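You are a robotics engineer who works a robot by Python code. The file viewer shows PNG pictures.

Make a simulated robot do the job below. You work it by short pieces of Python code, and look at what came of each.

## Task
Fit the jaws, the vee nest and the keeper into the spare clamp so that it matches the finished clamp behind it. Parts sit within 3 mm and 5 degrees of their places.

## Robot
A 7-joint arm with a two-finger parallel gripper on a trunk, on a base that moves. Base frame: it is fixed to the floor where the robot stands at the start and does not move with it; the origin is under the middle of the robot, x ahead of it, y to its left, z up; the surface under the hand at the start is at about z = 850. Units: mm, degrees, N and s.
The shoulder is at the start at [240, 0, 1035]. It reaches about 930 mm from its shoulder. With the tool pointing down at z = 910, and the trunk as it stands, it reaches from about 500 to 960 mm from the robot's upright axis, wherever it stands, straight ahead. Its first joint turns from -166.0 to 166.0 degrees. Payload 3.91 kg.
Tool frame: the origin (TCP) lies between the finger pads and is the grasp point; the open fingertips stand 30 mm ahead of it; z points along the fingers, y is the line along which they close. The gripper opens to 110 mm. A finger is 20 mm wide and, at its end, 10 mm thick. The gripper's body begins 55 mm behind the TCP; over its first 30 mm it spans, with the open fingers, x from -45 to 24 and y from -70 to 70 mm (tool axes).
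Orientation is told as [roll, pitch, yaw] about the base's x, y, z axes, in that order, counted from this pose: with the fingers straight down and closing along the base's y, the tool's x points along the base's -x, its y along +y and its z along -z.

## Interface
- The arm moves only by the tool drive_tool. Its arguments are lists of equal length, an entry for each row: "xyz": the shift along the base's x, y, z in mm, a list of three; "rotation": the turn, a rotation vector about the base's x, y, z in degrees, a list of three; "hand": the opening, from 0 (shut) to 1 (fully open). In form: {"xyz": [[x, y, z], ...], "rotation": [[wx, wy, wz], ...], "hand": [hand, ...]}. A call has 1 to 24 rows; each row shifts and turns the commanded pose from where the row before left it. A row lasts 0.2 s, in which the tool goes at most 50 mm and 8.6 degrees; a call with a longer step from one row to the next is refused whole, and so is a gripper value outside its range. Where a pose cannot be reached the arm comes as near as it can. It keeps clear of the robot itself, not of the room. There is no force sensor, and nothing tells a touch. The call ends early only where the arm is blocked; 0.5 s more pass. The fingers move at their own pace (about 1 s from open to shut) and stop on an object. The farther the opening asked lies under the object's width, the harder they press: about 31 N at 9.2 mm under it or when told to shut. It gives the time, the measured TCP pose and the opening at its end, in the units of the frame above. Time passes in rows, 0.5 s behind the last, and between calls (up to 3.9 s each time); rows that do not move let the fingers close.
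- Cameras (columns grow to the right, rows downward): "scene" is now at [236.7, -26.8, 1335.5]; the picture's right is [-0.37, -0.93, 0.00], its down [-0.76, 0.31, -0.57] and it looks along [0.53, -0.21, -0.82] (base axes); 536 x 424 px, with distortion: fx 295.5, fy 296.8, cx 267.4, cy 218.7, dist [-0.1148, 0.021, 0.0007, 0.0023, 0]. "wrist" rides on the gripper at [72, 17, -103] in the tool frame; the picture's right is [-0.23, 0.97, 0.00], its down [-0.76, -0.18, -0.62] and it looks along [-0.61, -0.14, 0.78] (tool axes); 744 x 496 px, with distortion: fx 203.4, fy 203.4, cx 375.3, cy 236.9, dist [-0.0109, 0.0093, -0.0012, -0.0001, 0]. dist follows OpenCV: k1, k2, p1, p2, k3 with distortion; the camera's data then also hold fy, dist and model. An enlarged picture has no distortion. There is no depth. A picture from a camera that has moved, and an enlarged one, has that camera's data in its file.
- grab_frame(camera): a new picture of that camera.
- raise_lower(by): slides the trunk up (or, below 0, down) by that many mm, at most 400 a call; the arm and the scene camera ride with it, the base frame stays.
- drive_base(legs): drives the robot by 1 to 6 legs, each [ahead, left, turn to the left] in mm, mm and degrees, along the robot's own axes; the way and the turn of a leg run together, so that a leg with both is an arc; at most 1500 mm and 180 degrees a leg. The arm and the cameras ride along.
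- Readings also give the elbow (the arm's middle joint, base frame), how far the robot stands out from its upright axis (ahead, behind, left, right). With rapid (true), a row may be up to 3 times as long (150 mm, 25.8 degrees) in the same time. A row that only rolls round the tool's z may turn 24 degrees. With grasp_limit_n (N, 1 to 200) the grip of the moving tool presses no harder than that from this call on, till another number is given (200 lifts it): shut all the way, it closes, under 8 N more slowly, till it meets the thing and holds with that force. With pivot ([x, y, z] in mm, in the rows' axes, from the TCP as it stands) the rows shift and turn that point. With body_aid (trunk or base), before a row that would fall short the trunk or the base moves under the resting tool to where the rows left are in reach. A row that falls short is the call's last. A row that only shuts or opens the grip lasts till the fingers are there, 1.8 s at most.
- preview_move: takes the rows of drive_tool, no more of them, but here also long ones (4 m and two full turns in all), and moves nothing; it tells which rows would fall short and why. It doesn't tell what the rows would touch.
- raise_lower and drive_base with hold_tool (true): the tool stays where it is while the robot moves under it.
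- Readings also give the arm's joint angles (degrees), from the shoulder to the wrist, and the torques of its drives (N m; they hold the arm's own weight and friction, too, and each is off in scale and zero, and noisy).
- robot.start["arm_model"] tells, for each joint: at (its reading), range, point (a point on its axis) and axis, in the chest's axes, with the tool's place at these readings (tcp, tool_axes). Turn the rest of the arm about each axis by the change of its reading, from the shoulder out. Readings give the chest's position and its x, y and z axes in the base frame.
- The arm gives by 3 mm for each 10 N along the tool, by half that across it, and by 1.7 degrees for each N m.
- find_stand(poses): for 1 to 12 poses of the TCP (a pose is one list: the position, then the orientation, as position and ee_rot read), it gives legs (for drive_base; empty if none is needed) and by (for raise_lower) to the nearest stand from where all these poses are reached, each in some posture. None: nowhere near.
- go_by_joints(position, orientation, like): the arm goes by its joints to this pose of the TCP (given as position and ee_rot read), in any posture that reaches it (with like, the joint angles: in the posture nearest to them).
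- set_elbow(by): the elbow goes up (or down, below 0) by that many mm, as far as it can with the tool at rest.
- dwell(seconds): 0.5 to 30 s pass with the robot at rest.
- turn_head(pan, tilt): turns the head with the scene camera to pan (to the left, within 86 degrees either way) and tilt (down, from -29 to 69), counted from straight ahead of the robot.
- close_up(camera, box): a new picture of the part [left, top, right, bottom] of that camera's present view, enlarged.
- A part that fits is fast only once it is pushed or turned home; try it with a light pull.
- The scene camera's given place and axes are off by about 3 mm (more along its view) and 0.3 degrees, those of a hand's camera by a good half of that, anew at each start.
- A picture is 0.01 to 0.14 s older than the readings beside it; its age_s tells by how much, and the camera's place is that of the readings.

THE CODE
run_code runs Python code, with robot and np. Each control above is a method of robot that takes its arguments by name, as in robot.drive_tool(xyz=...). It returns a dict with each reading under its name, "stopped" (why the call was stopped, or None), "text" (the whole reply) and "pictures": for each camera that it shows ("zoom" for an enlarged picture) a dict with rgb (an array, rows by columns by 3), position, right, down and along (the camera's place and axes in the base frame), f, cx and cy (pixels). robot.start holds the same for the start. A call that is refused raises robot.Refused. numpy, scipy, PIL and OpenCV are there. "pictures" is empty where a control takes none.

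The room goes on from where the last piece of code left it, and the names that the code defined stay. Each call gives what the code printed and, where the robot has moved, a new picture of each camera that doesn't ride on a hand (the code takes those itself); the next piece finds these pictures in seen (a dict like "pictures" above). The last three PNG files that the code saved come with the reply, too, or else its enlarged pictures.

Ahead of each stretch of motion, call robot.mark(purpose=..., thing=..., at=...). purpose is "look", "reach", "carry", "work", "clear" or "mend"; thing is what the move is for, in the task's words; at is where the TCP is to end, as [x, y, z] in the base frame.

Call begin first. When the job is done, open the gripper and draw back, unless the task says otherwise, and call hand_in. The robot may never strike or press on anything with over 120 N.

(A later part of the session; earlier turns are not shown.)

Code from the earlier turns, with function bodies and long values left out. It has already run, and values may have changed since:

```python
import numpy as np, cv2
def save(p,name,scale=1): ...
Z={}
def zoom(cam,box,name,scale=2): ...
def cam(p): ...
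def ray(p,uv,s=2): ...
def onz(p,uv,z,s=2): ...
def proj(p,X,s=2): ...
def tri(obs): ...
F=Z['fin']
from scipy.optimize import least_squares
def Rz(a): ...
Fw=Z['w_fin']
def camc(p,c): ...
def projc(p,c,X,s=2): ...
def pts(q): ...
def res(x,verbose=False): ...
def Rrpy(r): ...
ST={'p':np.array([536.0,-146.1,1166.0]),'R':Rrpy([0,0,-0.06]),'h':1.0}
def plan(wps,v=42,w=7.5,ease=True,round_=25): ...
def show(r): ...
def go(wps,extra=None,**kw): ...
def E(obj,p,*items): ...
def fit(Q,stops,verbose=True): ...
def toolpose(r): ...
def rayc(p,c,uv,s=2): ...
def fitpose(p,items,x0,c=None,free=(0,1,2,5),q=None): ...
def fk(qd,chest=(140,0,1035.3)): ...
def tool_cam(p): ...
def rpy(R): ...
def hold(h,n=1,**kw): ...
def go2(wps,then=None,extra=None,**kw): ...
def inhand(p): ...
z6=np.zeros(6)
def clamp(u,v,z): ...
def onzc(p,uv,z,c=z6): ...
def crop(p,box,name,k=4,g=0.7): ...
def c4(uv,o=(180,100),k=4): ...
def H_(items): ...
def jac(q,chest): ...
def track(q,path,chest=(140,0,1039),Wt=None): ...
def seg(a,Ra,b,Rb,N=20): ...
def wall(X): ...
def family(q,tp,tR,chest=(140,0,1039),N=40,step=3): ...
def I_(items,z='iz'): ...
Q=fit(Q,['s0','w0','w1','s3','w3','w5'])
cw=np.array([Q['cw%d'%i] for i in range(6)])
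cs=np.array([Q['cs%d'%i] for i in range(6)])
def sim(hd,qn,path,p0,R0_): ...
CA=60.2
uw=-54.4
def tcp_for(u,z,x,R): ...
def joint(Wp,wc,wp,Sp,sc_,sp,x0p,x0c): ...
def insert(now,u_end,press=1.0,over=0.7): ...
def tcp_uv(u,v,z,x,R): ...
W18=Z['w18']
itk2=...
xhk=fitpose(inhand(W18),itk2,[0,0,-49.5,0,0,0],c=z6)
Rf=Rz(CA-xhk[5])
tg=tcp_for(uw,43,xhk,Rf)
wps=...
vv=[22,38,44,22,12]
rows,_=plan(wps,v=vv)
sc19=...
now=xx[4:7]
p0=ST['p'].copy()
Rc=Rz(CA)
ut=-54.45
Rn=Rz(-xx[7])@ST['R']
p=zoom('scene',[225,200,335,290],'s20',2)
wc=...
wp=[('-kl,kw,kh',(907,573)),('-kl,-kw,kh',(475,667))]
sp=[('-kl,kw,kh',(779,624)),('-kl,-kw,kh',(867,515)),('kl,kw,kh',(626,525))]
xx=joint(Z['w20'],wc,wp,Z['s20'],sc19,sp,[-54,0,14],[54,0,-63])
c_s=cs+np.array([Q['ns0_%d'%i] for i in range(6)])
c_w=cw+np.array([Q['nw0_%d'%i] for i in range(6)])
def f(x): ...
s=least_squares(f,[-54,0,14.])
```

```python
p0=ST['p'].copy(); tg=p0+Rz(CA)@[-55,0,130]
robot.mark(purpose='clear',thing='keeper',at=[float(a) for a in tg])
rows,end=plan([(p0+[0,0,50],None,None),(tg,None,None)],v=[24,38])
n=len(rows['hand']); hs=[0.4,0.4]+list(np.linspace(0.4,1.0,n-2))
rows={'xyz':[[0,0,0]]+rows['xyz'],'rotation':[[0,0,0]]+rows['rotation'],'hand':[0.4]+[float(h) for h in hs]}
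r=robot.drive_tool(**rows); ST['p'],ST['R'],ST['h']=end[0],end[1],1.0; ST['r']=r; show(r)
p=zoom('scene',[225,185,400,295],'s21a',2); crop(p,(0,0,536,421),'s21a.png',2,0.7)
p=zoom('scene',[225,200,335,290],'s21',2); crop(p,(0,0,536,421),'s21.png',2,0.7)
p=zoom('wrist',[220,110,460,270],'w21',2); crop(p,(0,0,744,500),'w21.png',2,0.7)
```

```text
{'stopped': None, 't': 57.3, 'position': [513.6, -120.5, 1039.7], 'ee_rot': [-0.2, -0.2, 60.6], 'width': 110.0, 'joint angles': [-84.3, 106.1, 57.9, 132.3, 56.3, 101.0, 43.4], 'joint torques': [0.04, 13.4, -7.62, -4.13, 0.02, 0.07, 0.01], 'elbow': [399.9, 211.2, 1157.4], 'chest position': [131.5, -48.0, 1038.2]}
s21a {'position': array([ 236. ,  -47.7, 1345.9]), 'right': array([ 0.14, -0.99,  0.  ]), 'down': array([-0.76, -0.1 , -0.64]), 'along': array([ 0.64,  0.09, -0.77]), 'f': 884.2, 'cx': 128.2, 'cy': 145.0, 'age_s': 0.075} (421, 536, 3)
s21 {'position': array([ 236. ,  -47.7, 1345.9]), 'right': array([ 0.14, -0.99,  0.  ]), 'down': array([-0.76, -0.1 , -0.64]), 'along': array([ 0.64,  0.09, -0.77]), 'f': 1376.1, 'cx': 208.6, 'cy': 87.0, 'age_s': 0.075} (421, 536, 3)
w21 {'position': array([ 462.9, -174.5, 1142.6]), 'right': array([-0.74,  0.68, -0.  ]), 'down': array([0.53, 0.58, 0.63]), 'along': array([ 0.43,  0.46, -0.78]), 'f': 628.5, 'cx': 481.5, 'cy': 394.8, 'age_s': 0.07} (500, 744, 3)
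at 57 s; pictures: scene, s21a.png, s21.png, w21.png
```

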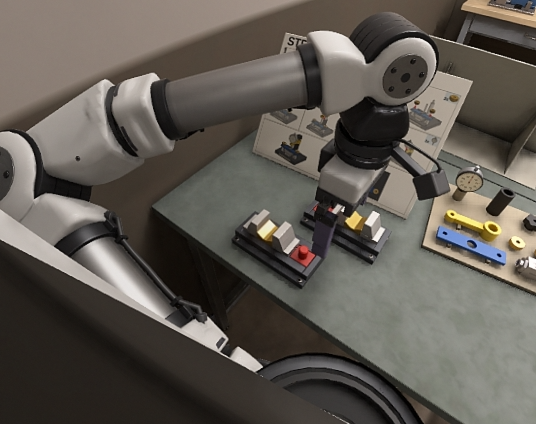

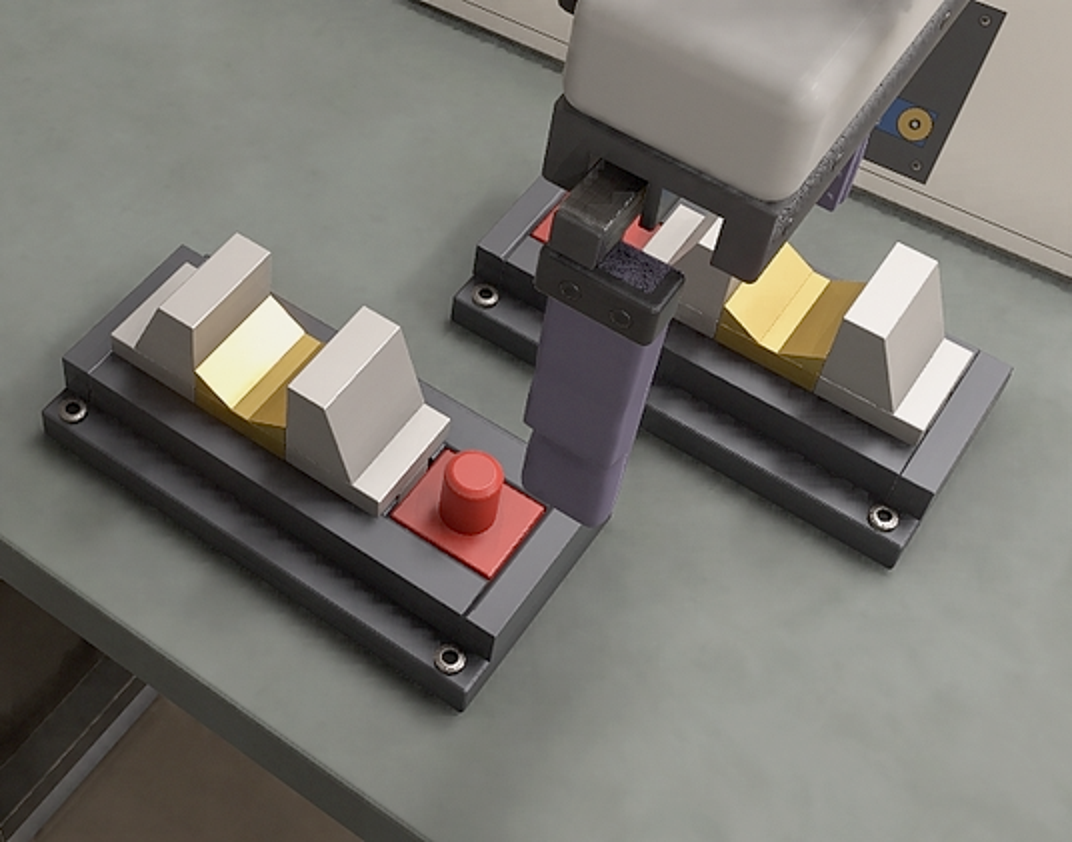

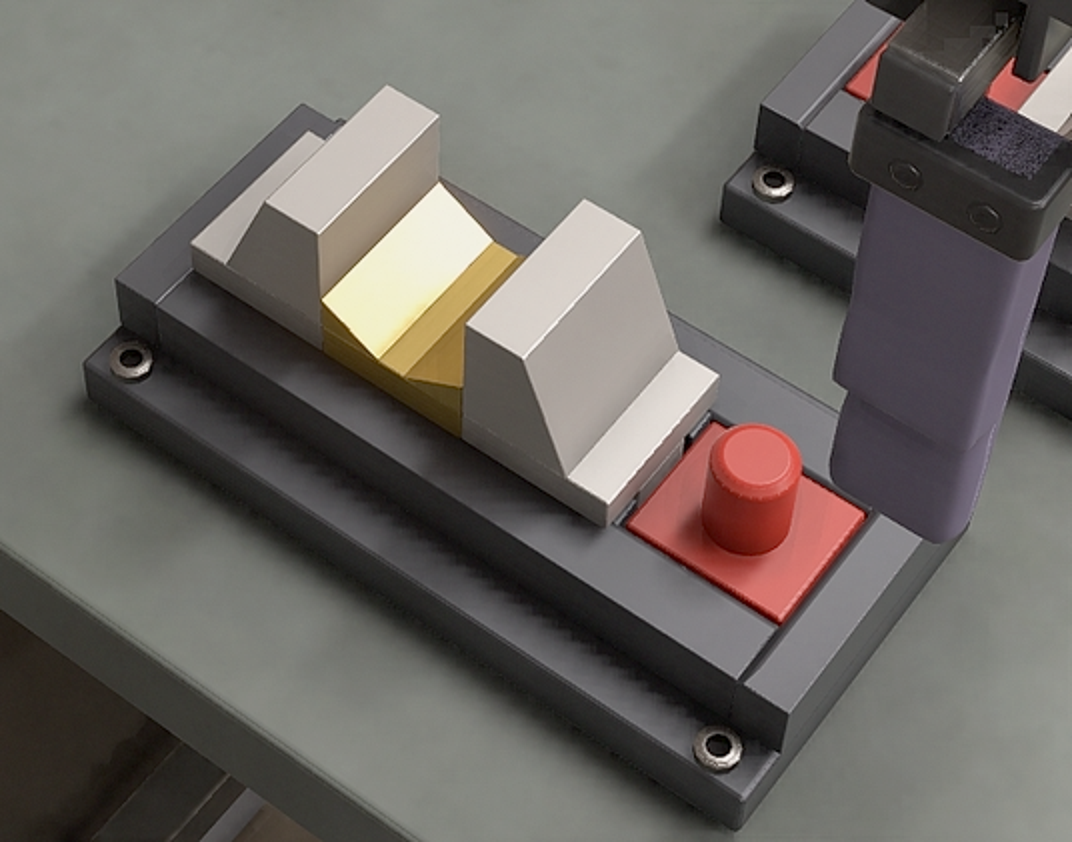

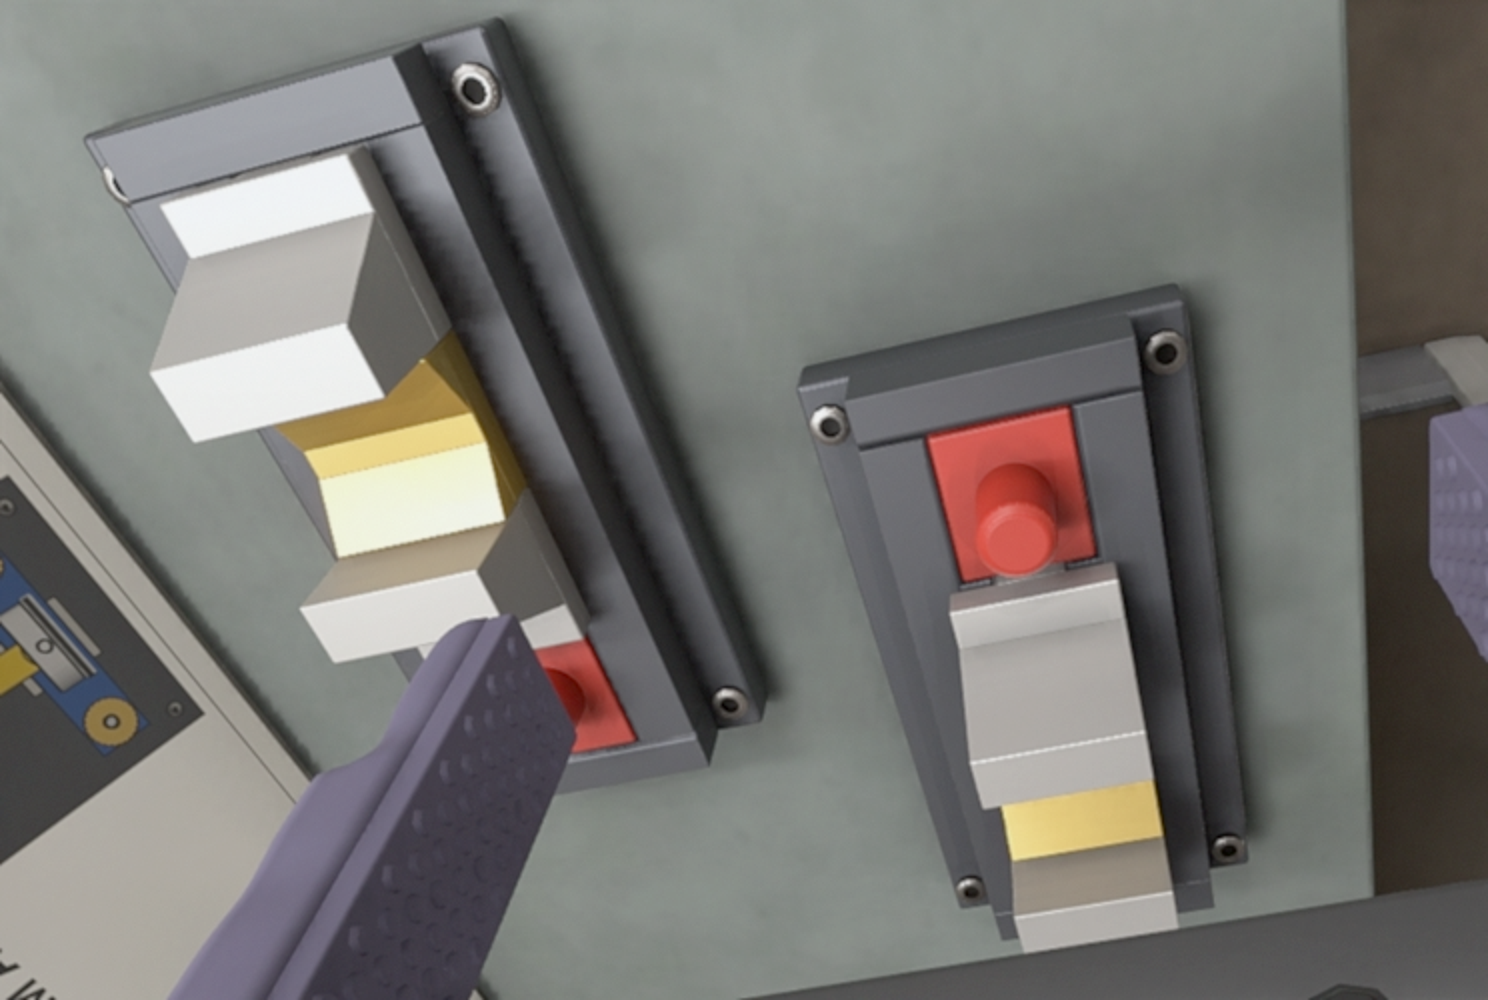

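```python
S21=Z['s21']
xs=fitpose(S21,[s_ for s_ in sc19 if s_[0]!='-L,-Wd,zt'],[567.6,-27.4,848.8,0,0,60.1],c=cs)
parts={'first jaw':(Q['f1'],[('-hl,hw,hj',(317,236)),('-hl,-hw,hj',(439,116)),('-hl+jt,-hw,hj',(387,86)),('-hl+jt,hw,hj',(265,203)),('hl,hw,h2',(190,244)),('hl,-hw,h2',(309,131))]),
'vee nest':(Q['f2'],[('hl,hw,hv',(322,302)),('hl,-hw,hv',(441,183)),('-hl,hw,hv',(463,389)),('vb,hw,h2',(379,361)),('vb,-hw,h2',(494,243)),('-hl,hw,h1',(461,437))]),
'second jaw':(Q['f3'],[('hl,hw,hj',(467,324)),('hl,-hw,hj',(585,199)),('hl-jt,-hw,hj',(640,230)),('hl-jt,hw,hj',(524,359)),('-hl,hw,h2',(608,504)),('-hl,-hw,h2',(720,375))]),
'keeper':(-54.05,[('-kl,kw,kh',(779,624)),('-kl,-kw,kh',(867,515)),('kl,kw,kh',(626,525)),('kl,-kw,kh',(716,420)),('0,0,kt',(756,455))])}
for k,(u,it_) in parts.items():
    x=fitpose(S21,it_,[*(xs[:3]+Rz(xs[5])@[u,0,13.9]),0,0,xs[5]],c=cs,free=(0,1,5))
    l=Rz(-xs[5])@(x[:3]-xs[:3]); print('  ',k,'off along/across',round(l[0]-u,2),round(l[1],2),'turn',round(x[5]-xs[5],2))
```

```text
pose [567.66 -27.35 848.59   0.     0.    60.09] rms 0.32
pose [594.58  20.64 862.49   0.     0.    60.07] rms 0.34
   first jaw off along/across -0.09 0.6 turn -0.02
pose [576.81 -10.61 862.49   0.     0.    60.17] rms 0.36
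   vee nest off along/across 0.17 0.42 turn 0.08
pose [559.38 -41.79 862.49   0.     0.    60.21] rms 0.34
   second jaw off along/across 0.63 -0.02 turn 0.12
pose [540.42 -74.94 862.49   0.     0.    59.49] rms 0.65
   keeper off along/across -0.78 -0.11 turn -0.6
at 57 s; pictures: none, as the robot has not moved
```

Request:
hand_in()

```text
Handed in.
```

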